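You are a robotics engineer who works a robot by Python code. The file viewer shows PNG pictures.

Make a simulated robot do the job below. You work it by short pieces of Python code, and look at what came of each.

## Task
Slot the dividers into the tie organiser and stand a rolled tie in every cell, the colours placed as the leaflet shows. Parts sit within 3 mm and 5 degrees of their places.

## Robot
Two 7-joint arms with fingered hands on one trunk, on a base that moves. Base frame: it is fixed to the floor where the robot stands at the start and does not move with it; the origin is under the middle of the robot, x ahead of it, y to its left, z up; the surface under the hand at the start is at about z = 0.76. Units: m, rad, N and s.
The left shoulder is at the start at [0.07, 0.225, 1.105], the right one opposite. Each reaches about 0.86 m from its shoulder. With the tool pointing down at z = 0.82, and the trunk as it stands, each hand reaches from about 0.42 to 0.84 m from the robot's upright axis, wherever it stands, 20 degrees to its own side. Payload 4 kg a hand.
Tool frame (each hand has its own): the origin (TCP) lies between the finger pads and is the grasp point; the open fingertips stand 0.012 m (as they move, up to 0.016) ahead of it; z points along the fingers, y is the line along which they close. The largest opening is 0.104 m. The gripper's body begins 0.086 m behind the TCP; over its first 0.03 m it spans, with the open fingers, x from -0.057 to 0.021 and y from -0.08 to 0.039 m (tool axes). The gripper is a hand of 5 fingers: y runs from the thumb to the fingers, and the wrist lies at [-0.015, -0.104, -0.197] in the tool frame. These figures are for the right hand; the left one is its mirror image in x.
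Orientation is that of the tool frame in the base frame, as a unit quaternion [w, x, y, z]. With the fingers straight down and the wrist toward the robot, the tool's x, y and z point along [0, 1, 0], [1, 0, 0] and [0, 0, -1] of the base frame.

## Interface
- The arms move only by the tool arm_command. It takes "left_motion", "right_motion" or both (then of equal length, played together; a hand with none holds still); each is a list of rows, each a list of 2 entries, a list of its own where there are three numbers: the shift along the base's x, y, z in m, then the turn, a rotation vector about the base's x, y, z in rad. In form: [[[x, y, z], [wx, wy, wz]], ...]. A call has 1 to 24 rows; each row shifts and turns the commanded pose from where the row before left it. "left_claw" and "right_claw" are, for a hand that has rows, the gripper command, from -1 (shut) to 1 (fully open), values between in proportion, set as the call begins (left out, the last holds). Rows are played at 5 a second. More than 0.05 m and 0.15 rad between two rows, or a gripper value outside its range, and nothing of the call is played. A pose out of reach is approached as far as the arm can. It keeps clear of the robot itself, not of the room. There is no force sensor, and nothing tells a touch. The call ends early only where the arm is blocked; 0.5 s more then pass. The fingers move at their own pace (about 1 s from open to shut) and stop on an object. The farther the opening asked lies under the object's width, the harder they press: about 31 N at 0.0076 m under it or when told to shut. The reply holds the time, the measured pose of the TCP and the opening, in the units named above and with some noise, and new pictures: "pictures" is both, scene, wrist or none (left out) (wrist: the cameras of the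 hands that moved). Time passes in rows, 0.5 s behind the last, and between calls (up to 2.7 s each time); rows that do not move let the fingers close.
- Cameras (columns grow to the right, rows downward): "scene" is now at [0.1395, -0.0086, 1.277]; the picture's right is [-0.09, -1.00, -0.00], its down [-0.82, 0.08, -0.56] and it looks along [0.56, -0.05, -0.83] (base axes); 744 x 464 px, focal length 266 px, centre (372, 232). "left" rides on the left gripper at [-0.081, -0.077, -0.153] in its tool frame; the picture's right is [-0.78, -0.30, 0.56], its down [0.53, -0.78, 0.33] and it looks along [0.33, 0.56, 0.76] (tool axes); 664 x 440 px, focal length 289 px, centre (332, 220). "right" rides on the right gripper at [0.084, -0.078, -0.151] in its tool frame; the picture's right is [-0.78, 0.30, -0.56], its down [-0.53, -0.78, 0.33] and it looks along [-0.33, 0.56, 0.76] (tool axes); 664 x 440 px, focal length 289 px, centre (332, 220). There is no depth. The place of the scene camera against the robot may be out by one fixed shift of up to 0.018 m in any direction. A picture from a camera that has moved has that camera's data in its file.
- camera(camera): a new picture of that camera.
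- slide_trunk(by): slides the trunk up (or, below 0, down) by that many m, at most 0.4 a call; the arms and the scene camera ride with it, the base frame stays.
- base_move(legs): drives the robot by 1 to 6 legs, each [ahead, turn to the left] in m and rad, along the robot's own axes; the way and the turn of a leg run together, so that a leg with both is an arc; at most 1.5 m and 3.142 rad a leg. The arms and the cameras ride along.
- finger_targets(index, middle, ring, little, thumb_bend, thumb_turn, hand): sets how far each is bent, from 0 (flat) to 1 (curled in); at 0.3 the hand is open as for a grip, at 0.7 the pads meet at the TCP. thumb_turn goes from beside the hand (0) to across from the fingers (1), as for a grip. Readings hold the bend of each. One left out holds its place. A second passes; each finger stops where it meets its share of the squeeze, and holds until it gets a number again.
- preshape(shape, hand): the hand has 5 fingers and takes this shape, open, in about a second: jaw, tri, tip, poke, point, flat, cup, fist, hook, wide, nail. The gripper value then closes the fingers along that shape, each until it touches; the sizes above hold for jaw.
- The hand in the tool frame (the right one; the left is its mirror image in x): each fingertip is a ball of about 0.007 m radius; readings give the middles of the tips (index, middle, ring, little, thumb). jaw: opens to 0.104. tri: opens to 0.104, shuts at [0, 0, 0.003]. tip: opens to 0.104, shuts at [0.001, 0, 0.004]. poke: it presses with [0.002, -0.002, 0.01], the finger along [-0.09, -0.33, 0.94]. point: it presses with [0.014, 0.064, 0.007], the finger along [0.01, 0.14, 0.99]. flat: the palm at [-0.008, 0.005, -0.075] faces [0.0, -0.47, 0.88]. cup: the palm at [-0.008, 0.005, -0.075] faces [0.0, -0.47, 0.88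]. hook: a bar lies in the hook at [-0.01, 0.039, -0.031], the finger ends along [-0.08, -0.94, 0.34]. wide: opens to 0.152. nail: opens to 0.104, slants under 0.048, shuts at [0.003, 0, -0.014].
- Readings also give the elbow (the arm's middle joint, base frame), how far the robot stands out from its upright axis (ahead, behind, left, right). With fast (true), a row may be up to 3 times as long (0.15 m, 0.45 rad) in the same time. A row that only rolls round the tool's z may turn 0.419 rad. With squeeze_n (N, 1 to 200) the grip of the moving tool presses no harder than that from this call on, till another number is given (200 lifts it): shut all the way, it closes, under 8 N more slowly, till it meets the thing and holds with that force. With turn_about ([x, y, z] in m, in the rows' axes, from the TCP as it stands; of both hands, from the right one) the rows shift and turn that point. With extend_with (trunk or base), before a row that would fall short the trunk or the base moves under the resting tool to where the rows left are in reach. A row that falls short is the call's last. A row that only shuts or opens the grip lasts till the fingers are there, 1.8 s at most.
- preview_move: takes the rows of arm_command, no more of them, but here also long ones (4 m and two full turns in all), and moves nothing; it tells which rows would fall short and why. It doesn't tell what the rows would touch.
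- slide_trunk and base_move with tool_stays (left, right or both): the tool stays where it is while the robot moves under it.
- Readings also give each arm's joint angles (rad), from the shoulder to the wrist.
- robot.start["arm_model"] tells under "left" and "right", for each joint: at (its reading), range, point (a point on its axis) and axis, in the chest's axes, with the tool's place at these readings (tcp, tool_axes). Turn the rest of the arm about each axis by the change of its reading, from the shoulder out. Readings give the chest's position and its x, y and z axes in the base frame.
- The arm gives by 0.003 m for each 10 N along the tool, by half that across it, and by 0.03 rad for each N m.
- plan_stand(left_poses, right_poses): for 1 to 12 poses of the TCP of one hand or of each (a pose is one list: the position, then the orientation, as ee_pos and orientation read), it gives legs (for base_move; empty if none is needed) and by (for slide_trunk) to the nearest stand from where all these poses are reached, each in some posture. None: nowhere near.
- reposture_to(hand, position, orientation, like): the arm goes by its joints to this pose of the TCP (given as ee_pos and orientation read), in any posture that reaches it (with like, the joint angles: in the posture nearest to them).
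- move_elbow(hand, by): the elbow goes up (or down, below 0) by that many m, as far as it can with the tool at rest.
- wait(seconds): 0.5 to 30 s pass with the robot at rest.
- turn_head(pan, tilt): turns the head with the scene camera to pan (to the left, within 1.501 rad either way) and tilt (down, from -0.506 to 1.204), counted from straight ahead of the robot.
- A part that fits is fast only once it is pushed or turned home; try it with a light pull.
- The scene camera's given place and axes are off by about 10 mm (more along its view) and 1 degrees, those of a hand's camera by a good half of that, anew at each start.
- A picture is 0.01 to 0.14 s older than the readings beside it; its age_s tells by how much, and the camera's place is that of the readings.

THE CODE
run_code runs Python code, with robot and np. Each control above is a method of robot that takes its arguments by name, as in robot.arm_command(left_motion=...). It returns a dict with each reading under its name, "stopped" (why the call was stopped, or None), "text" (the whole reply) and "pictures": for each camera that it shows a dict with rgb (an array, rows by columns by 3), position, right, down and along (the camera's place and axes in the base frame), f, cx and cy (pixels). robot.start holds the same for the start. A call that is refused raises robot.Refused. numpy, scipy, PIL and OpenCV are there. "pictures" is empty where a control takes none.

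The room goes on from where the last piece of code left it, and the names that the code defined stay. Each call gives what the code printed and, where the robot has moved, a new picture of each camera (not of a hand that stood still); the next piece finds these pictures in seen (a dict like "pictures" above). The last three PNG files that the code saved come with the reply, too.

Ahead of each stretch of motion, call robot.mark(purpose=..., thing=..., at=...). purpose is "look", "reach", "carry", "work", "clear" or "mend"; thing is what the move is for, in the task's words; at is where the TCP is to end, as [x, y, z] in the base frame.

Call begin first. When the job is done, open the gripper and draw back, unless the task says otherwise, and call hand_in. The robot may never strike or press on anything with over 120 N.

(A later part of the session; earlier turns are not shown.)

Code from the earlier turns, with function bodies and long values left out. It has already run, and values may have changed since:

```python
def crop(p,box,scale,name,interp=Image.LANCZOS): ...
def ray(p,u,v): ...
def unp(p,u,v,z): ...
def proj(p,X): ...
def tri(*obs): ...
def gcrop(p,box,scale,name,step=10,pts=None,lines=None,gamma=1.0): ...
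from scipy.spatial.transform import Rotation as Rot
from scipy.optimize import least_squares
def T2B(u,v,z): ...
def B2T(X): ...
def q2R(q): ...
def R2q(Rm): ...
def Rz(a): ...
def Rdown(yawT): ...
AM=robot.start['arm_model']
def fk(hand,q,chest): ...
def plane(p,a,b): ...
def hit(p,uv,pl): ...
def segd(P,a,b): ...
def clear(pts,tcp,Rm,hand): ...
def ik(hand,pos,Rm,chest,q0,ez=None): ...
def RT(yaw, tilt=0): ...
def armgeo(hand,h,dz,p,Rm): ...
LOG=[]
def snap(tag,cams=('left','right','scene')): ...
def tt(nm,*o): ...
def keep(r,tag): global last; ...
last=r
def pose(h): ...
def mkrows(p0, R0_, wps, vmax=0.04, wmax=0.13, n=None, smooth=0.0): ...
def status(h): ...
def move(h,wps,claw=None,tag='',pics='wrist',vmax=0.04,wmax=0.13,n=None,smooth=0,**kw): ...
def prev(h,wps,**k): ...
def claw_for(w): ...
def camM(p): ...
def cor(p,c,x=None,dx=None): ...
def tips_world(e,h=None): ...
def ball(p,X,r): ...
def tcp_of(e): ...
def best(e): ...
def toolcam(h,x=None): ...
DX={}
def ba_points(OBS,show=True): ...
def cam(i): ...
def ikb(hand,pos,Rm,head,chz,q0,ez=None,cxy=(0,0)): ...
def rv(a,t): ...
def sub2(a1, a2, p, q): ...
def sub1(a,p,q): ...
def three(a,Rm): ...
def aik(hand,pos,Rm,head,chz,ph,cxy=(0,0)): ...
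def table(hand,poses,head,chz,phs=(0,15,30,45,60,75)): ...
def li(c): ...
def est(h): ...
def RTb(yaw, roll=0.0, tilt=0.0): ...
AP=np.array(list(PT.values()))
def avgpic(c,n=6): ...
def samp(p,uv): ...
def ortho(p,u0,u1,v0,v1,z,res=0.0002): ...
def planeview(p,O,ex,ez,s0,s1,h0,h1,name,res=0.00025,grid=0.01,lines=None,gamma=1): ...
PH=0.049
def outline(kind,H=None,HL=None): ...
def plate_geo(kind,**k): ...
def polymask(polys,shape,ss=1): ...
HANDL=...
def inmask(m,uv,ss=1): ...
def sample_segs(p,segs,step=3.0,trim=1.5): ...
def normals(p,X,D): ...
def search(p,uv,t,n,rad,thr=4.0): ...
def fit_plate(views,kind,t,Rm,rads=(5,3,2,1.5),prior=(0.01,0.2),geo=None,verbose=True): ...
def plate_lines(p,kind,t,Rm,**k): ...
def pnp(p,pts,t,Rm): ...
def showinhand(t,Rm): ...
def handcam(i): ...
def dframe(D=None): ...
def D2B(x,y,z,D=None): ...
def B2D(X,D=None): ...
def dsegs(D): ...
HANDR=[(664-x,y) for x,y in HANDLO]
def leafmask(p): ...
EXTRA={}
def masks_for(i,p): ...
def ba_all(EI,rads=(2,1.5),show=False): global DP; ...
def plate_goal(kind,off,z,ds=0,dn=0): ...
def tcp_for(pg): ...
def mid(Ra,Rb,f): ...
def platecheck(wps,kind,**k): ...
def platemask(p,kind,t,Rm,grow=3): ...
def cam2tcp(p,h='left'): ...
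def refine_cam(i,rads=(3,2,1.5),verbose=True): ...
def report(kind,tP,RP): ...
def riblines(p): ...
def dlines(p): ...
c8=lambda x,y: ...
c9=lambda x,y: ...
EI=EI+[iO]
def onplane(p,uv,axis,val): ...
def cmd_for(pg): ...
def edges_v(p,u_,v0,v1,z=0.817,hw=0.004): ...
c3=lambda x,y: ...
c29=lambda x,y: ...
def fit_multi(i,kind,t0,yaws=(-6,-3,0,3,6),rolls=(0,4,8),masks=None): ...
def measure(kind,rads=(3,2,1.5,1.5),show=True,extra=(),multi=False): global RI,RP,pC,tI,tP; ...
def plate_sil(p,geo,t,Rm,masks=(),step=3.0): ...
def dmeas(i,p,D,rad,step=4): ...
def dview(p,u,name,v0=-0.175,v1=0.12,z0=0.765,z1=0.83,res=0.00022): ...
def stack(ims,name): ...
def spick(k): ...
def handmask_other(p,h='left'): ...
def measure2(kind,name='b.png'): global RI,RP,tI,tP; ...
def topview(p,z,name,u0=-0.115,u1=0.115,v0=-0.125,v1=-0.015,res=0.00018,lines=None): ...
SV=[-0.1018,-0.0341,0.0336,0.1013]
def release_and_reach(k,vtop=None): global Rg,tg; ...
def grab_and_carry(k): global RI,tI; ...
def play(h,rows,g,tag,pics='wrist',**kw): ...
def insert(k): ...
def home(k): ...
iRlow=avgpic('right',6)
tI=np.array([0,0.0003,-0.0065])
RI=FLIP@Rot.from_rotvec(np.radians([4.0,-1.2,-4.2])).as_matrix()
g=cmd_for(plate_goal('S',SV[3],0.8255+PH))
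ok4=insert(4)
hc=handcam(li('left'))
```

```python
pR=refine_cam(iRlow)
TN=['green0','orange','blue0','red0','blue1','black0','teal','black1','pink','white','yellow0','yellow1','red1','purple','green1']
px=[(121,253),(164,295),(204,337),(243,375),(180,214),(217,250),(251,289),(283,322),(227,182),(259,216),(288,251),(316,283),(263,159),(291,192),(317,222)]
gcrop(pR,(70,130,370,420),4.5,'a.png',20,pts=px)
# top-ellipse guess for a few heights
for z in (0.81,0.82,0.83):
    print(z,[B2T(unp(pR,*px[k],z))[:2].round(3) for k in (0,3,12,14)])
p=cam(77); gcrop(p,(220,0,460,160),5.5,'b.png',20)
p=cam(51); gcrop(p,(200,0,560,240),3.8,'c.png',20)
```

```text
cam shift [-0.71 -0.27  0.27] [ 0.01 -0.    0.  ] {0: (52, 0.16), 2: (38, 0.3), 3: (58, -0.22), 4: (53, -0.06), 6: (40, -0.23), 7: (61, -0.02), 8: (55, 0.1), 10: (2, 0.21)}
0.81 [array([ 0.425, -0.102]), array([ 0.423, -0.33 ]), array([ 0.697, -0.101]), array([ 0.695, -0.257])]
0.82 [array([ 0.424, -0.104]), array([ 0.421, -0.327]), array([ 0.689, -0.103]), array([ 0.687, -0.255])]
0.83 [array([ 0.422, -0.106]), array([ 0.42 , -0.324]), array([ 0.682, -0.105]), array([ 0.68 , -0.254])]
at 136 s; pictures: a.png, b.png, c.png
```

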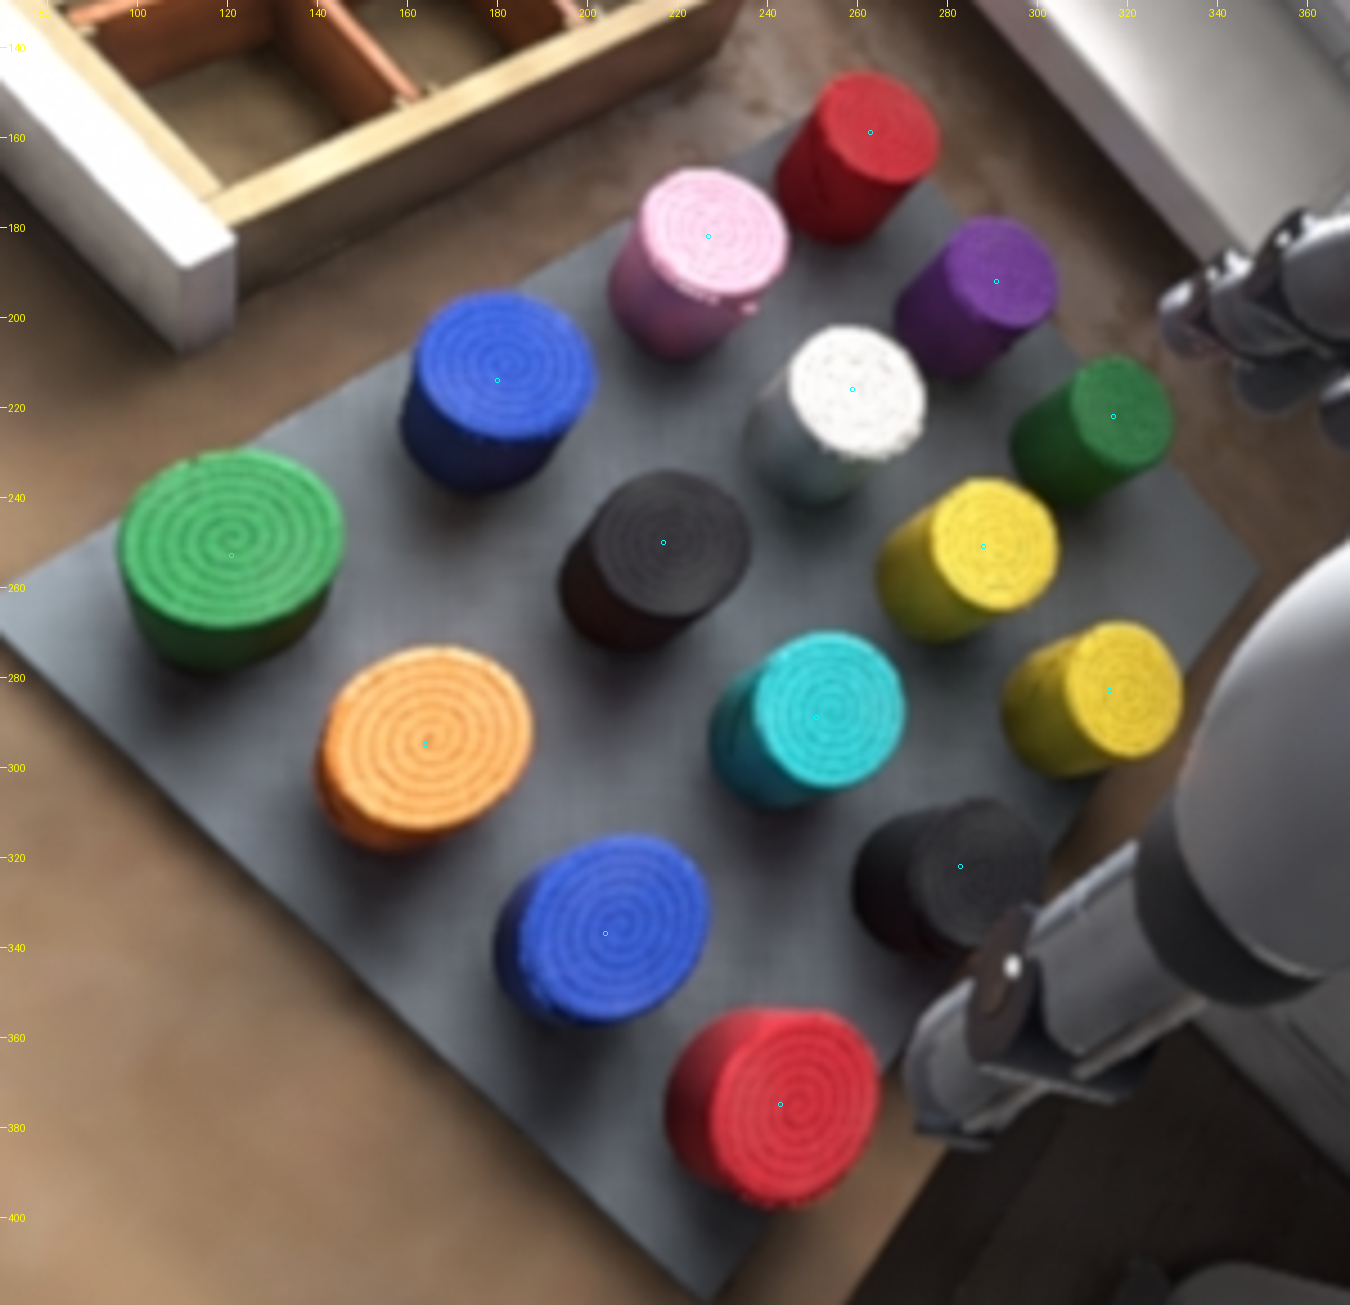

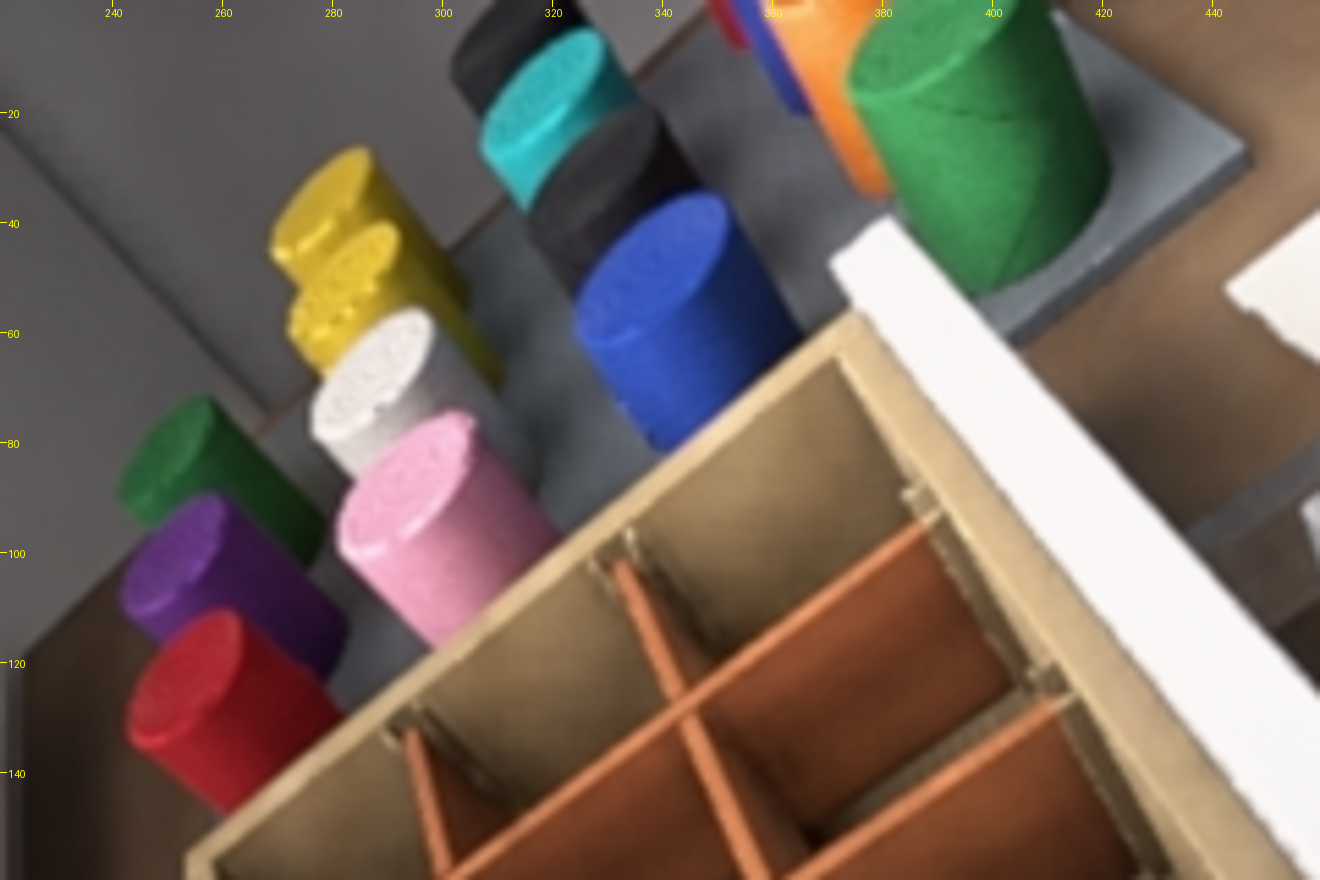

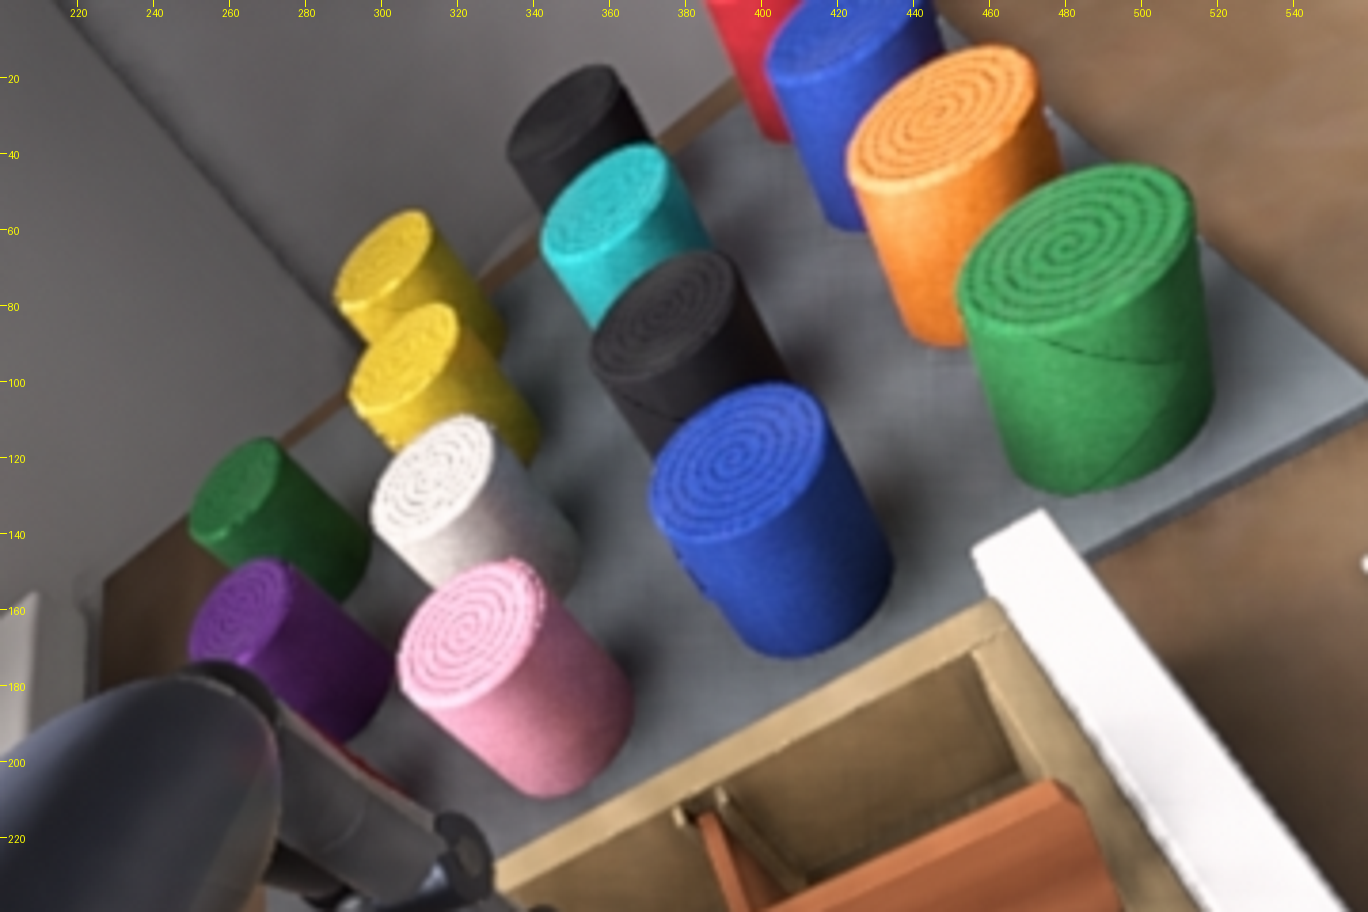

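```python
import cv2
from scipy.spatial import ConvexHull
def cyl_local(p,t,Rm,r,h,N=72,nside=8,rim=False):
    # t: centre of the top, Rm[:,2]: axis (up). returns unit coords (cos,sin,frac down), tangents (local)
    o=Rm.T@(np.array(p['position'])-t); d=np.hypot(o[0],o[1]); a0=np.arctan2(o[1],o[0])
    an=np.linspace(0,2*np.pi,N,endpoint=False); U=[];D=[]
    be=np.arccos(min(1,r/d)) if d>r else 0
    rel=np.abs((an-a0+np.pi)%(2*np.pi)-np.pi)
    for a,q in zip(an,rel):
        if q>be+0.06 or rim: U.append([np.cos(a),np.sin(a),0]); D.append([-np.sin(a),np.cos(a),0])
        if q<be-0.06: U.append([np.cos(a),np.sin(a),1]); D.append([-np.sin(a),np.cos(a),0])
    if d>1.3*r:
        for s in (-1,1):
            for f_ in np.linspace(0.12,0.88,nside): U.append([np.cos(a0+s*be),np.sin(a0+s*be),f_]); D.append([0,0,1])
    return np.array(U),np.array(D,float)
def cyl_pts(U,t,Rm,r,h): return t+(U*[r,r,-h])@Rm.T
def cyl_hull(p,t,Rm,r,h):
    an=np.linspace(0,2*np.pi,48,endpoint=False); U=np.array([[np.cos(a),np.sin(a),f_] for f_ in (0,1) for a in an])
    X=cyl_pts(U,t,Rm,r,h)
    if ((X-p['position'])@p['along']).min()<0.03: return None
    uv=proj(p,X); return uv[ConvexHull(uv).vertices]
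def inside(polys,uv,margin=1.5):
    out=np.zeros(len(uv),bool)
    for P_ in polys:
        if P_ is None: continue
        c=np.asarray(P_,np.float32).reshape(-1,1,2)
        lo,hi=c[:,0].min(0)-margin,c[:,0].max(0)+margin
        for k in np.where((uv>=lo).all(1)&(uv<=hi).all(1)&~out)[0]:
            out[k]=cv2.pointPolygonTest(c,(float(uv[k,0]),float(uv[k,1])),True)>-margin
    return out
def boxhull(p,lo,hi):
    X=np.array([D2B(x,y,z) for x in (lo[0],hi[0]) for y in (lo[1],hi[1]) for z in (lo[2],hi[2])])
    if ((X-p['position'])@p['along']).min()<0.02: return None
    uv=proj(p,X); return uv[ConvexHull(uv).vertices]
I3=np.eye(3)
TR,TZ,TB=0.0265,0.828,0.7675
pxt=[(121,249),(165,293),(207,336),(246,375),(181,210),(219,250),(254,287),(288,324),(228,181),(260,216.5),(290.5,250),(319,283),(265,157),(293,189),(318.5,223)]
TP={n:unp(pR,*q,TZ)[:2] for n,q in zip(TN,pxt)}
def tie_meas(i,rad,names,extra=[]):
    p=cam(i); c=LOG[i]['cam']; out={}
    H={n:cyl_hull(p,np.append(TP[n],TZ),I3,TR,TZ-TB) for n in TP}; dist={n:np.linalg.norm(TP[n]-p['position'][:2]) for n in TP}
    base=list(extra)+([HANDL] if c=='left' else [HANDR] if c=='right' else [])
    if c=='left': base+=[boxhull(p,(-0.11,-0.178,0.76),(0.11,0.178,0.823)),boxhull(p,(-0.127,-0.187,0.76),(-0.109,0.187,0.832))]+list(EXTRA.get(i,[]))
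    for n in names:
        t=np.append(TP[n],TZ); U,D=cyl_local(p,t,I3,TR,TZ-TB); X=cyl_pts(U,t,I3,TR,TZ-TB)
        uv,tt,nn=normals(p,X,D); ok=~inside(base+[H[m] for m in TP if m!=n and dist[m]<dist[n]],uv,2.0)
        m_,ok2=search(p,uv,tt,nn,rad); ok&=ok2
        out[n]=(U[ok],m_[ok],nn[ok])
    return p,out
def fit_ties(views,rads=(4,2.5,1.5),free=True):
    global TR,TZ
    names=list(TP)
    for rad in rads:
        M=[(tie_meas(i,rad,names),w) for i,w in views]
        def f(x):
            res=[]
            for (p,o),w in M:
                for k,n in enumerate(names):
                    U,m_,nn=o[n]
                    if len(U): res.append(w*((proj(p,cyl_pts(U,np.array([x[2+2*k],x[3+2*k],x[1]]),I3,x[0],x[1]-TB))-m_)*nn).sum(1))
            res.append((x[:2]-[TR,TZ])*(10 if free else 1e6))
            return np.concatenate(res)
        r=least_squares(f,np.concatenate([[TR,TZ]]+[TP[n] for n in names]),loss='cauchy',f_scale=max(0.4,rad/4),x_scale=1e-3)
        TR,TZ=r.x[:2]
        for k,n in enumerate(names): TP[n]=r.x[2+2*k:4+2*k]
        print(rad,'r',round(TR,4),'ztop',round(TZ,4),'med',np.median(np.abs(r.fun)).round(2),len(r.fun))
def tie_lines(p,names=None):
    L=[]
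    for n in names or TP:
        t=np.append(TP[n],TZ); h=cyl_hull(p,t,I3,TR,TZ-TB)
        if h is not None: L.append([tuple(q) for q in np.vstack([h,h[:1]])])
    return L
fit_ties([(iRlow,1),(78,1)],rads=(4,3,2))
fit_ties([(iRlow,1),(78,1),(51,1),(58,1),(65,1)],rads=(4,2.5,1.5))
for n in TN: print(n,B2T(np.append(TP[n],TZ)))
gcrop(cam(iRlow),(70,130,370,420),4,'a.png',20,lines=tie_lines(cam(iRlow)))
gcrop(cam(51),(200,0,560,240),3.8,'c.png',20,lines=tie_lines(cam(51)))
```

```text
4 r 0.025 ztop 0.8276 med 0.27 2288
3 r 0.0249 ztop 0.8276 med 0.26 2304
2 r 0.025 ztop 0.827 med 0.24 2289
4 r 0.0249 ztop 0.8264 med 0.42 4451
2.5 r 0.025 ztop 0.8264 med 0.41 4459
1.5 r 0.025 ztop 0.8264 med 0.39 4383
green0 [ 0.4254 -0.1019  0.8264]
orange [ 0.4251 -0.1773  0.8264]
blue0 [ 0.4246 -0.2531  0.8264]
red0 [ 0.4238 -0.3293  0.8264]
blue1 [ 0.5137 -0.1033  0.8264]
black0 [ 0.5127 -0.1789  0.8264]
teal [ 0.5124 -0.2548  0.8264]
black1 [ 0.5107 -0.331   0.8264]
pink [ 0.6017 -0.1037  0.8264]
white [ 0.6007 -0.1797  0.8264]
yellow0 [ 0.6004 -0.2556  0.8264]
yellow1 [ 0.5989 -0.3325  0.8264]
red1 [ 0.6899 -0.1047  0.8264]
purple [ 0.688  -0.1814  0.8264]
green1 [ 0.6867 -0.2573  0.8264]
at 136 s; pictures: a.png, c.png
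```

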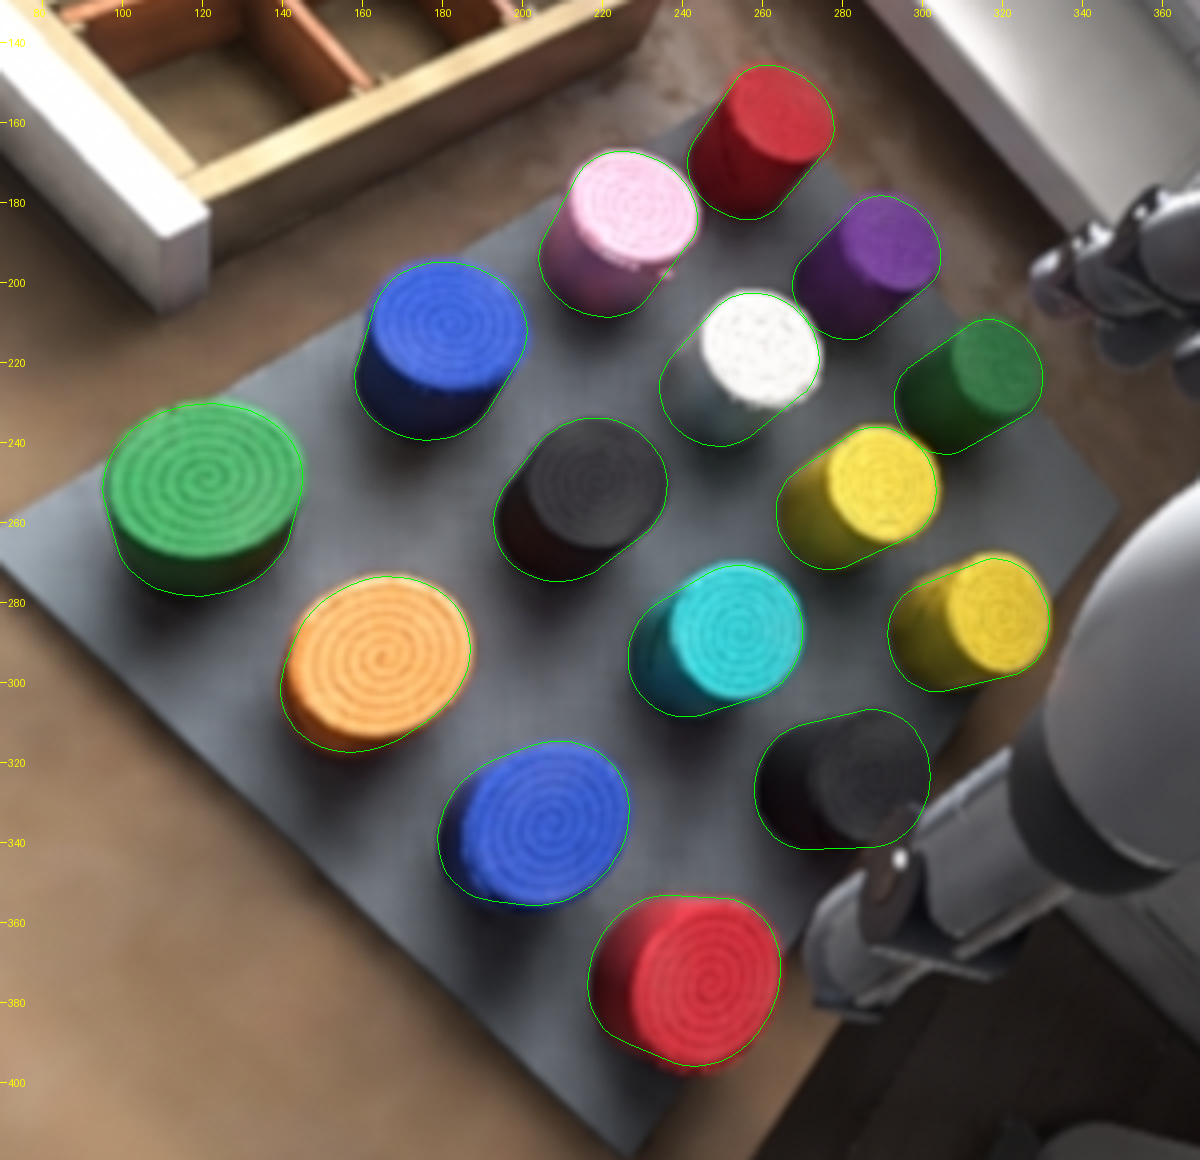

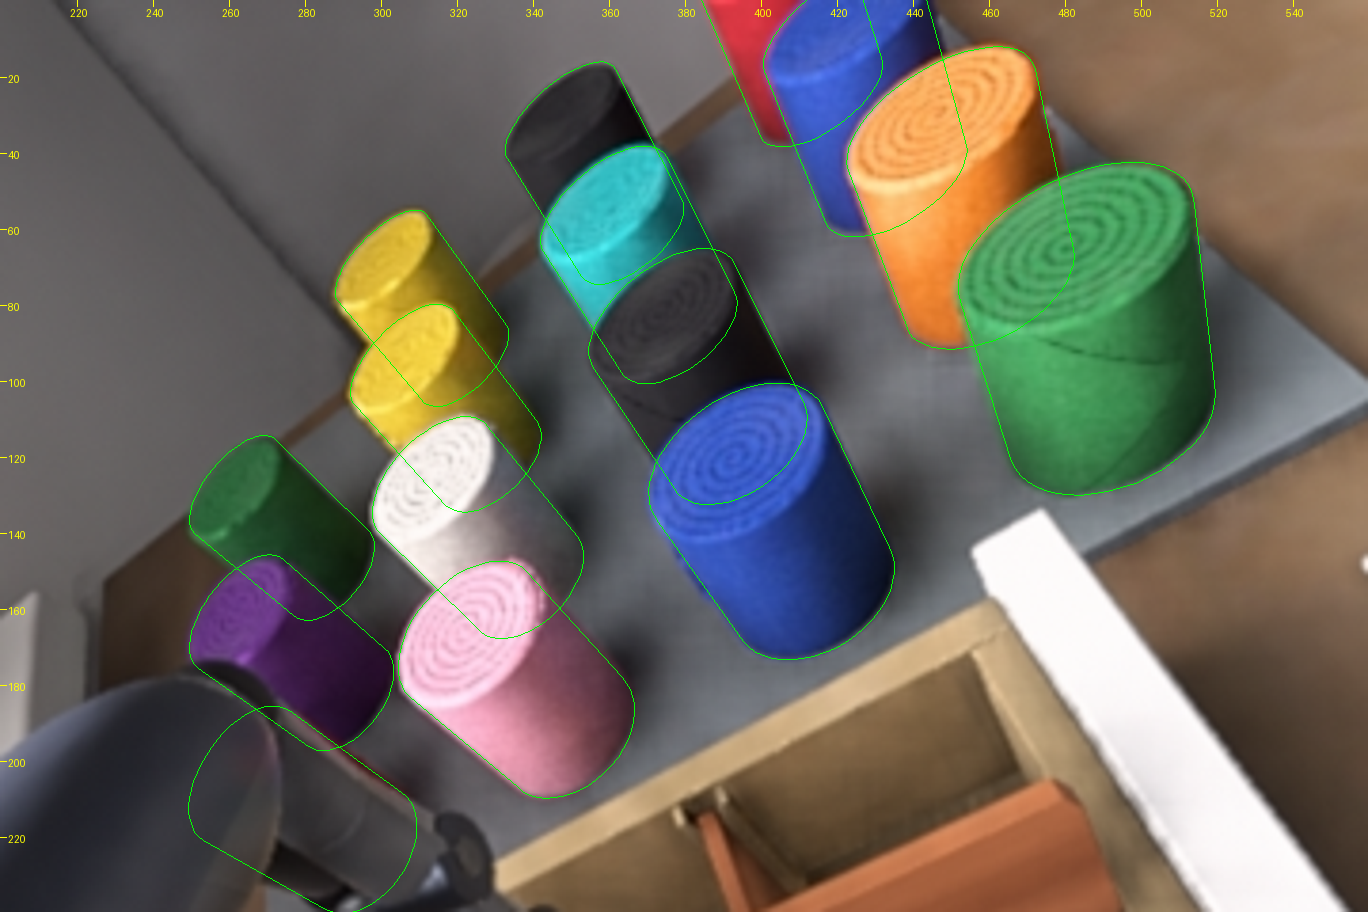

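```python
print({k:v for k,v in last.items() if k not in('pictures','text','arm_model')})
print(B2T(last['right_elbow']))
pS=cam(12); gcrop(pS,(440,0,744,464),2.6,'a.png',20)
pS0=cam(5); gcrop(pS0,(0,0,744,464),1.9,'b.png',40)
gcrop(cam(78),(0,0,664,440),2,'c.png',40,gamma=0.7)
t=robot.preview_move(right_motion=[[[0,0,-0.02],[0,0,0]]]); print(t)
```

```text
{'stopped': None, 'clock': 136.1, 'left_ee_pos': [0.6423, 0.0498, 0.8098], 'left_orientation': [0.043, 0.986, -0.158, -0.015], 'left_opening': 0.0, 'left_shape': 'tri', 'left_bend': [0.7, 0.7, 1.0, 1.0, 0.69, 1.0], 'left_fingertips': [[-0.0094, 0.0053, 0.004], [0.0078, 0.0064, 0.004], [0.0247, -0.0036, -0.0662], [0.0372, -0.0062, -0.0708], [-0.001, -0.0074, 0.0023]], 'left_joint angles': [0.918, 0.92, -1.311, 0.956, 2.225, -1.11, -1.709], 'left_elbow': [0.4494, 0.2901, 1.1289], 'right_ee_pos': [0.3497, -0.3733, 1.1653], 'right_orientation': [-0.002, 0.709, 0.705, -0.001], 'right_opening': 0.1039, 'right_shape': 'jaw', 'right_bend': [0.3, 0.3, 0.3, 0.3, 0.3, 0.97], 'right_fingertips': [[0.0061, 0.0577, 0.003], [-0.0107, 0.0591, 0.005], [-0.0282, 0.0592, 0.0002], [-0.0425, 0.0571, -0.019], [-0.0004, -0.0593, 0.0018]], 'right_joint angles': [-0.452, 2.545, 0.518, 2.096, 1.906, -0.475, 0.586], 'right_elbow': [-0.0235, -0.4508, 1.4999], "left joints allow a turn about the tool's z of": [0.873, -0.873], 'trunk travel left (down, up)': [-0.752, 0.188], 'robot x, y, heading': [0.0003, 0.0013, -0.524], 'stands out': [0.596, 0.27, 0.55, 0.48], 'chest position': [-0.001, -0.0, 1.2578], 'chest axes': [[0.8643, -0.503, 0.0006], [0.503, 0.8643, 0.0004], [-0.0007, -0.0001, 1.0]], 'head pan, tilt': [0.618, 0.93]}
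[ 0.1223 -0.4345  1.4999]
{'stopped': None, 'text': 'every row is in reach\nright fingertips at the last pose, as now bent (base frame): [[0.409, -0.368, 1.141], [0.409, -0.385, 1.14], [0.409, -0.402, 1.144], [0.407, -0.417, 1.163], [0.292, -0.373, 1.143]]', 'every row is in reach': '', 'right fingertips at the last pose, as now bent (base frame)': [[0.409, -0.368, 1.141], [0.409, -0.385, 1.14], [0.409, -0.402, 1.144], [0.407, -0.417, 1.163], [0.292, -0.373, 1.143]], 'pictures': {}}
at 136 s; pictures: scene, a.png, b.png, c.png
```

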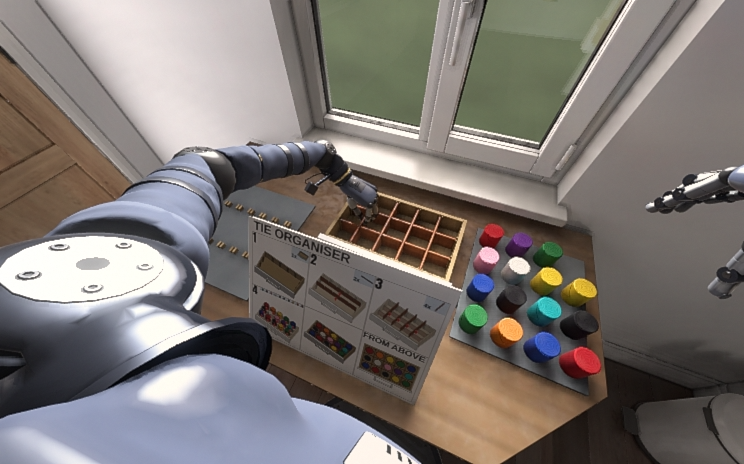

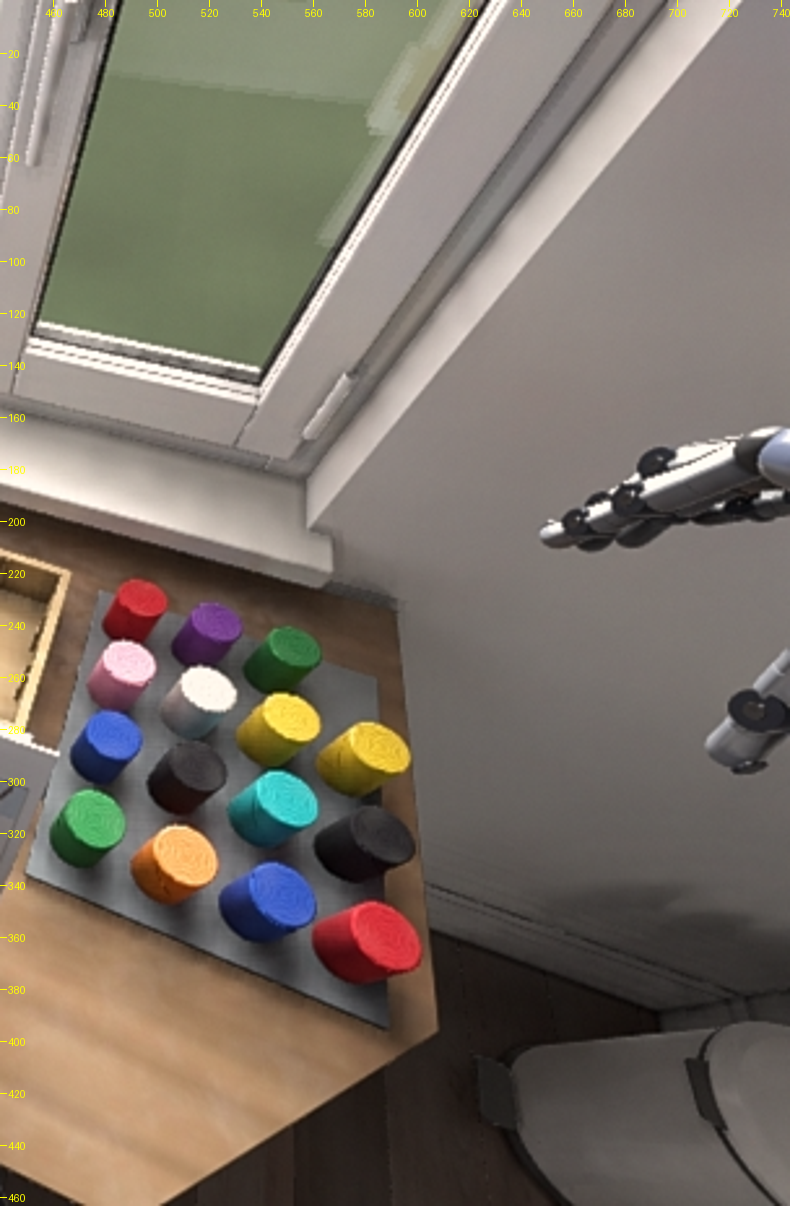

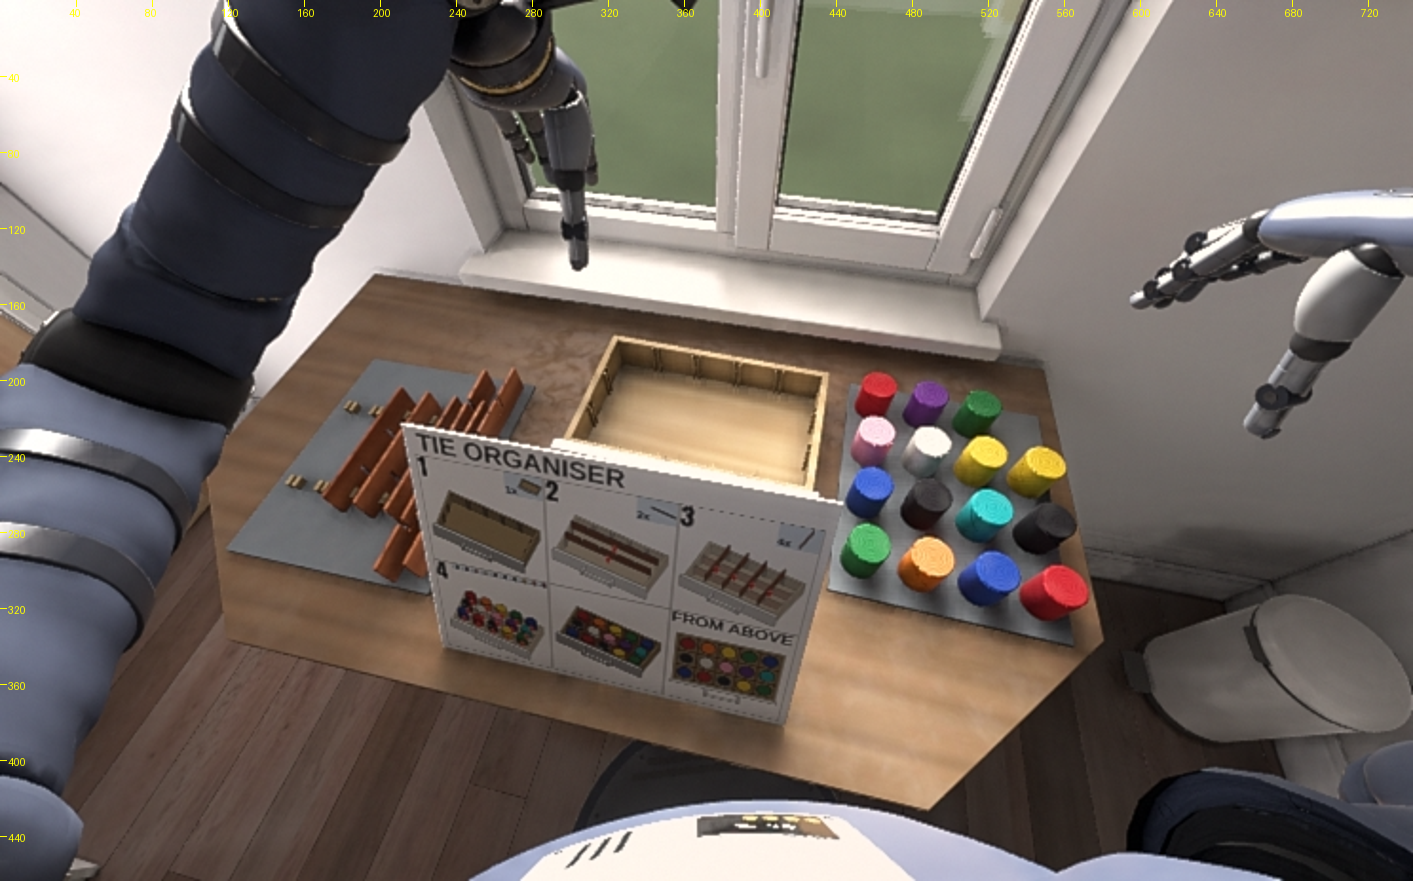

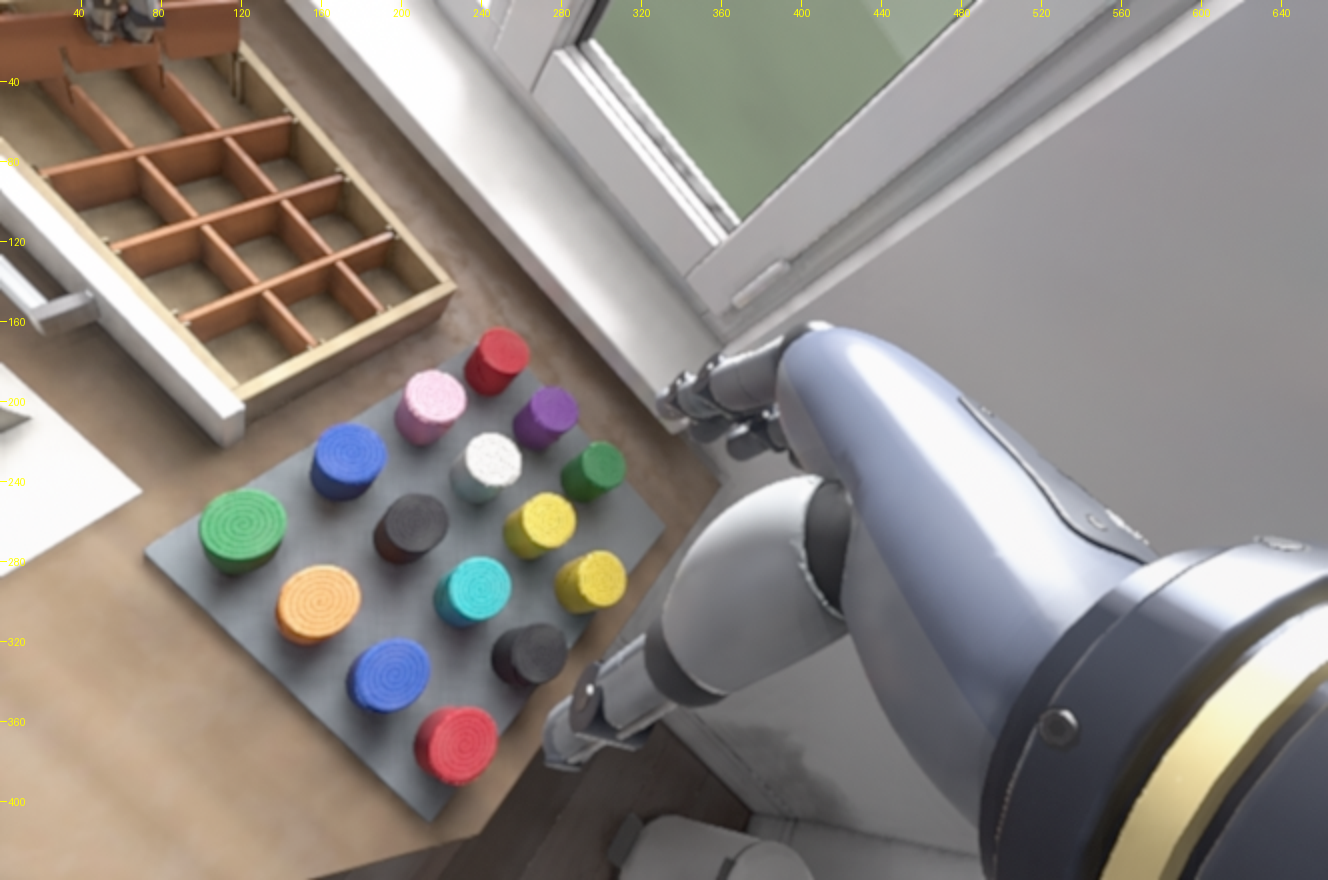

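```python
print('corner',B2T(unp(pS,692,388,0.0)),'sill end',B2T(unp(pS,567,206,0.84)),B2T(unp(pS,567,220,0.84)))
def swivel(h,q):
    t,Rq,pts=fk(h,q,np.zeros(3)); Sh,E,W=pts[1],pts[3],pts[5]; sg=1 if h=='left' else -1
    n=(W-Sh)/np.linalg.norm(W-Sh); side=np.cross([0,0,1],n)*sg;side/=np.linalg.norm(side);up=np.cross(n,side)*sg
    return np.degrees(np.arctan2((E-Sh)@up,(E-Sh)@side))
seenq=None
for i,e in enumerate(LOG):
    q=e['r'].get('left_joint angles')
    if e['cam']=='left' and q is not None:
        Rm=q2R(e['r']['left_orientation']); y=B2T(Rm[:,1])
        print(i,e['tag'],B2T(e['r']['left_ee_pos']).round(3),'yaw',round(np.degrees(np.arctan2(y[1],y[0]))),'sw',round(swivel('left',q)),q)
print(AM['right'])
```

```text
corner [ 0.8762 -1.2675  0.    ] sill end [ 0.8521 -0.2836  0.84  ] [ 0.7942 -0.2835  0.84  ]
2 start [0.496 0.228 1.03 ] yaw 19 sw -35 [1.312, 0.305, -0.853, 1.85, 0.757, -2.011, 1.026]
7 L_a [0.5   0.36  1.101] yaw -35 sw -35 [1.117, 0.705, -0.744, 1.604, 1.372, -1.447, -0.244]
9 L_b [0.45  0.462 1.002] yaw -90 sw -34 [1.101, 0.667, -0.771, 1.026, 1.655, -1.829, -1.59]
10 L_c [0.45  0.46  1.002] yaw -90 sw 40 [1.848, 0.653, -2.409, 1.025, 2.8, -1.34, -1.96]
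13 L_d [0.453 0.461 1.001] yaw -91 sw -3 [2.372, 1.742, -2.391, 1.443, 2.098, -1.569, -1.639]
15 L1_hover [0.44  0.454 0.85 ] yaw -89 sw 32 [1.798, 1.534, -2.473, 1.388, 2.416, -1.019, -1.957]
16 L1_down [0.44  0.453 0.812] yaw -89 sw 40 [1.522, 1.452, -2.332, 1.319, 2.553, -0.944, -2.07]
17 L1_grip [0.44  0.452 0.813] yaw -89 sw 39 [1.436, 1.463, -2.231, 1.321, 2.529, -0.949, -2.058]
18 L1_lift [0.451 0.452 0.895] yaw -89 sw 23 [1.567, 1.595, -2.066, 1.436, 2.285, -1.136, -1.82]
20 L1_over [0.625 0.151 0.874] yaw 3 sw 10 [1.272, 0.92, -1.808, 1.792, 0.393, -1.025, 1.642]
22 L1_al [0.626 0.154 0.869] yaw 2 sw 11 [1.253, 0.935, -1.806, 1.778, 0.37, -0.963, 1.644]
23 L1_in1 [0.626 0.153 0.84 ] yaw 2 sw 12 [1.215, 0.902, -1.831, 1.717, 0.319, -0.92, 1.698]
24 L1_home [0.626 0.151 0.814] yaw 2 sw 13 [1.148, 0.864, -1.82, 1.646, 0.26, -0.887, 1.737]
25 L1_press [0.626 0.151 0.813] yaw 2 sw 13 [1.147, 0.864, -1.82, 1.646, 0.257, -0.887, 1.737]
26 L1_pull [0.626 0.153 0.817] yaw 2 sw 12 [1.155, 0.874, -1.817, 1.66, 0.271, -0.892, 1.724]
28 L2_hover [0.425 0.496 0.845] yaw -86 sw 38 [1.279, 1.541, -2.03, 1.208, 2.597, -1.131, -2.154]
30 L2_down [0.425 0.496 0.818] yaw -86 sw 44 [1.19, 1.466, -2.053, 1.122, 2.724, -1.105, -2.26]
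31 L2_down2 [0.425 0.498 0.82 ] yaw -86 sw 44 [1.185, 1.466, -2.049, 1.114, 2.728, -1.11, -2.265]
32 L2_down3 [0.426 0.501 0.817] yaw -86 sw 49 [1.068, 1.405, -2.002, 0.969, 2.882, -1.243, -2.374]
33 L2_grip [0.426 0.499 0.815] yaw -86 sw 46 [0.941, 1.41, -1.84, 0.967, 2.834, -1.244, -2.353]
34 L2_lift [0.439 0.496 0.895] yaw -86 sw 31 [1.086, 1.559, -1.709, 1.138, 2.615, -1.318, -2.124]
35 L2_over [0.556 0.153 0.879] yaw -1 sw 22 [1.543, 0.948, -2.185, 1.998, 0.414, -1.005, 1.813]
36 L2_in1 [0.556 0.153 0.844] yaw 0 sw 21 [1.405, 0.927, -2.119, 1.927, 0.335, -0.988, 1.831]
37 L2_regrip0 [0.554 0.15  0.813] yaw 11 sw 20 [1.307, 0.831, -2.077, 1.847, 0.367, -1.126, 1.991]
38 L2_regrip [0.555 0.15  0.812] yaw 9 sw 20 [1.311, 0.84, -2.082, 1.845, 0.356, -1.096, 1.965]
39 L2_lift2a [0.556 0.15  0.82 ] yaw 9 sw 19 [1.326, 0.85, -2.075, 1.864, 0.37, -1.105, 1.95]
40 L2_over2 [0.556 0.151 0.87 ] yaw 4 sw 19 [1.44, 0.93, -2.091, 2.004, 0.36, -1.138, 1.874]
41 L2_in2 [0.557 0.151 0.852] yaw 2 sw 20 [1.405, 0.927, -2.115, 1.977, 0.276, -1.082, 1.915]
44 L2_in3 [0.557 0.152 0.842] yaw 3 sw 20 [1.36, 0.953, -2.098, 1.955, 0.218, -1.012, 1.967]
45 L2_home [0.557 0.151 0.811] yaw 3 sw 22 [1.307, 0.873, -2.119, 1.873, 0.188, -1.044, 1.995]
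47 S1_hover [0.435 0.479 0.84 ] yaw -86 sw 40 [1.349, 1.489, -2.145, 1.175, 2.709, -1.131, -2.189]
48 S1_lift [0.445 0.477 0.892] yaw -85 sw 29 [1.271, 1.578, -1.862, 1.26, 2.532, -1.211, -2.018]
49 S1_over [0.591 0.049 0.874] yaw -87 sw 18 [1.4, 0.728, -1.922, 1.321, 2.356, -0.67, -1.223]
51 S1_al [0.59  0.048 0.868] yaw -85 sw 18 [1.384, 0.726, -1.92, 1.318, 2.356, -0.651, -1.213]
53 S1_in1 [0.591 0.048 0.831] yaw -86 sw 17 [1.286, 0.691, -1.874, 1.236, 2.354, -0.641, -1.281]
54 S1_home [0.591 0.048 0.812] yaw -86 sw 17 [1.251, 0.665, -1.881, 1.185, 2.395, -0.63, -1.34]
55 S2_hover [0.432 0.522 0.838] yaw -84 sw 43 [1.0, 1.452, -1.827, 0.972, 2.754, -1.25, -2.281]
56 S2_over [0.592 0.119 0.872] yaw -86 sw 14 [1.323, 0.881, -1.803, 1.335, 2.307, -0.763, -1.295]
58 S2_al [0.592 0.116 0.869] yaw -89 sw 13 [1.269, 0.876, -1.742, 1.288, 2.367, -0.81, -1.419]
60 in1 [0.592 0.118 0.83 ] yaw -89 sw 14 [1.197, 0.826, -1.742, 1.194, 2.409, -0.798, -1.511]
61 home [0.591 0.118 0.81 ] yaw -89 sw 14 [1.15, 0.798, -1.717, 1.141, 2.416, -0.799, -1.553]
62 S3_hover [0.433 0.569 0.84 ] yaw -86 sw 44 [0.927, 1.374, -1.759, 0.707, 2.742, -1.408, -2.354]
63 S3_over [0.592 0.185 0.87 ] yaw -86 sw 6 [1.122, 0.993, -1.499, 1.286, 2.192, -0.937, -1.363]
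65 S3_al [0.594 0.184 0.87 ] yaw -87 sw 6 [1.119, 0.983, -1.491, 1.271, 2.196, -0.948, -1.391]
67 in1 [0.592 0.184 0.829] yaw -87 sw 6 [1.037, 0.929, -1.468, 1.183, 2.21, -0.925, -1.47]
69 home [0.594 0.184 0.812] yaw -87 sw 6 [1.0, 0.895, -1.452, 1.126, 2.218, -0.923, -1.515]
70 toS4 [0.432 0.614 0.908] yaw -85 sw 28 [0.82, 1.41, -1.361, 0.567, 2.485, -1.621, -2.297]
71 S4hover [0.431 0.612 0.839] yaw -85 sw 28 [0.833, 1.412, -1.375, 0.571, 2.487, -1.62, -2.293]
74 grip [0.43  0.611 0.81 ] yaw -85 sw 31 [0.771, 1.339, -1.372, 0.473, 2.52, -1.613, -2.353]
75 carryS4 [0.592 0.25  0.871] yaw -86 sw 5 [1.025, 1.049, -1.358, 1.182, 2.196, -1.075, -1.499]
77 alignS4 [0.592 0.253 0.867] yaw -89 sw 4 [1.011, 1.023, -1.339, 1.115, 2.227, -1.136, -1.592]
79 in1 [0.593 0.252 0.828] yaw -89 sw 5 [0.948, 0.962, -1.325, 1.026, 2.222, -1.11, -1.662]
80 home [0.592 0.253 0.81 ] yaw -89 sw 5 [0.918, 0.92, -1.311, 0.956, 2.225, -1.11, -1.709]
{'at': [0.56165, 2.35846, -0.51208, 2.42095, 1.83172, -0.63321, 0.53337], 'range': [[-1.15192, 2.96706], [-0.40143, 2.56563], [-2.56563, 2.56563], [0.03491, 2.51327], [-2.86234, 2.86234], [-2.00713, 2.00713], [-3.00197, 3.00197]], 'point': [[0.0698, -0.1549, 0.0001], [0.0698, -0.2249, 0.0001], [0.0325, -0.2947, 0.0595], [-0.0363, -0.4646, 0.2015], [0.0611, -0.4493, 0.1785], [0.2491, -0.3858, 0.1074], [0.2822, -0.3858, 0.0635]], 'axis': [[0.0, -1.0, 0.0001], [-0.8463, -0.0001, -0.5326], [-0.3775, -0.7054, 0.5999], [0.0871, 0.6179, 0.7814], [0.892, 0.3009, -0.3374], [0.4061, -0.8612, 0.3056], [0.6015, 0.0001, -0.7989]], 'slides': [False, False, False, False, False, False, False], 'tcp': [0.3535, -0.3708, -0.0899], 'tool_axes': [[0.0, 1.0, 0.0002], [1.0, 0.0, -0.0004], [-0.0004, 0.0002, -1.0]]}
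at 136 s; pictures: none, as the robot has not moved
```

```python
def fkJ(h,q):
    m=AM[h]; Rm=np.eye(3); t=np.zeros(3); P=[];A=[]
    for i in range(7):
        p=AP[h][i];a=AA[h][i]; P.append(Rm@p+t); A.append(Rm@a)
        th=q[i]-m['at'][i]; K=np.array([[0,-a[2],a[1]],[a[2],0,-a[0]],[-a[1],a[0],0]]); Ri=I3+np.sin(th)*K+(1-np.cos(th))*K@K
        t=t+Rm@(p-Ri@p); Rm=Rm@Ri
    x=Rm@np.array(m['tcp'])+t; P=np.array(P);A=np.array(A)
    return x,Rm@np.array(m['tool_axes']).T,np.vstack([np.cross(A,x-P).T,A.T]),P
AP={h:np.array(AM[h]['point']) for h in AM}; AA={h:np.array(AM[h]['axis'])/np.linalg.norm(AM[h]['axis'],axis=1)[:,None] for h in AM}
def dik(h,q,x1,R1,N=20,kp=0.0,rest=None,w=np.ones(7)):
    q=np.array(q,float); x0,R0_,_,_=fkJ(h,q); rvv=Rot.from_matrix(R1@R0_.T).as_rotvec(); rg=np.array(AM[h]['range'])
    for k in range(1,N+1):
        xt=x0+(x1-x0)*k/N; Rt=Rot.from_rotvec(rvv*k/N).as_matrix()@R0_
        for it in range(2):
            x,Rm,J,_=fkJ(h,q); e=np.concatenate([xt-x,Rot.from_matrix(Rt@Rm.T).as_rotvec()])
            Jp=(J/w).T@np.linalg.inv((J/w)@J.T+1e-6*np.eye(6)); dq=Jp@e
            if kp and it==0: dq+=(np.eye(7)-Jp@J)@(kp*((rg.mean(1) if rest is None else rest)-q))
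            q=np.clip(q+dq,rg[:,0],rg[:,1])
    return q
L=[(i,e['tag'],np.array(e['r']['left_joint angles'])) for i,e in enumerate(LOG) if e['cam']=='left' and i>=13]
for (i,t0,q0),(j,t1,q1) in zip(L[:-1],L[1:]):
    x1,R1,_,_=fkJ('left',q1); x0,R0_,_,_=fkJ('left',q0)
    if np.linalg.norm(x1-x0)<0.03: continue
    N=int(4+np.linalg.norm(x1-x0)/0.02)
    print(t0,'->',t1,'sw',round(swivel('left',q0)),'->',round(swivel('left',q1)),'| models',[round(swivel('left',dik('left',q0,x1,R1,N,kp))) for kp in (0,0.005,0.02)], [round(swivel('left',dik('left',q0,x1,R1,N,kp,np.array(AM['left']['at'])))) for kp in (0.005,0.02)])
```

```text
L_d -> L1_hover sw -3 -> 32 | models [31, 32, 33] [32, 32]
L1_hover -> L1_down sw 32 -> 40 | models [43, 42, 40] [42, 41]
L1_grip -> L1_lift sw 39 -> 23 | models [23, 23, 23] [23, 23]
L1_lift -> L1_over sw 23 -> 10 | models [10, 6, -4] [8, 3]
L1_pull -> L2_hover sw 12 -> 38 | models [-37, 55, -37] [-37, 37]
L2_grip -> L2_lift sw 46 -> 31 | models [31, 31, 31] [31, 31]
L2_lift -> L2_over sw 31 -> 22 | models [-1, -3, -10] [-1, -3]
L2_over -> L2_in1 sw 22 -> 21 | models [24, 22, 18] [23, 20]
L2_in1 -> L2_regrip0 sw 21 -> 20 | models [20, 18, 13] [19, 16]
L2_lift2a -> L2_over2 sw 19 -> 19 | models [18, 16, 11] [17, 14]
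L2_in3 -> L2_home sw 20 -> 22 | models [22, 20, 15] [21, 18]
L2_home -> S1_hover sw 22 -> 40 | models [45, 45, 42] [45, -31]
S1_hover -> S1_lift sw 40 -> 29 | models [29, 29, 29] [29, 29]
S1_lift -> S1_over sw 29 -> 18 | models [15, 8, -10] [10, -3]
S1_al -> S1_in1 sw 18 -> 17 | models [17, 15, 10] [16, 11]
S1_home -> S2_hover sw 17 -> 43 | models [43, 40, 32] [40, 36]
S2_hover -> S2_over sw 43 -> 14 | models [15, 8, -8] [10, -2]
S2_al -> in1 sw 13 -> 14 | models [13, 12, 6] [12, 8]
home -> S3_hover sw 14 -> 44 | models [43, 37, 24] [39, 30]
S3_hover -> S3_over sw 44 -> 6 | models [14, 8, -7] [10, 0]
S3_al -> in1 sw 6 -> 6 | models [7, 5, 0] [6, 2]
home -> toS4 sw 6 -> 28 | models [29, 25, 13] [26, 20]
grip -> carryS4 sw 31 -> 5 | models [5, 0, -11] [2, -5]
alignS4 -> in1 sw 4 -> 5 | models [5, 4, 0] [4, 1]
at 136 s; pictures: none, as the robot has not moved
```

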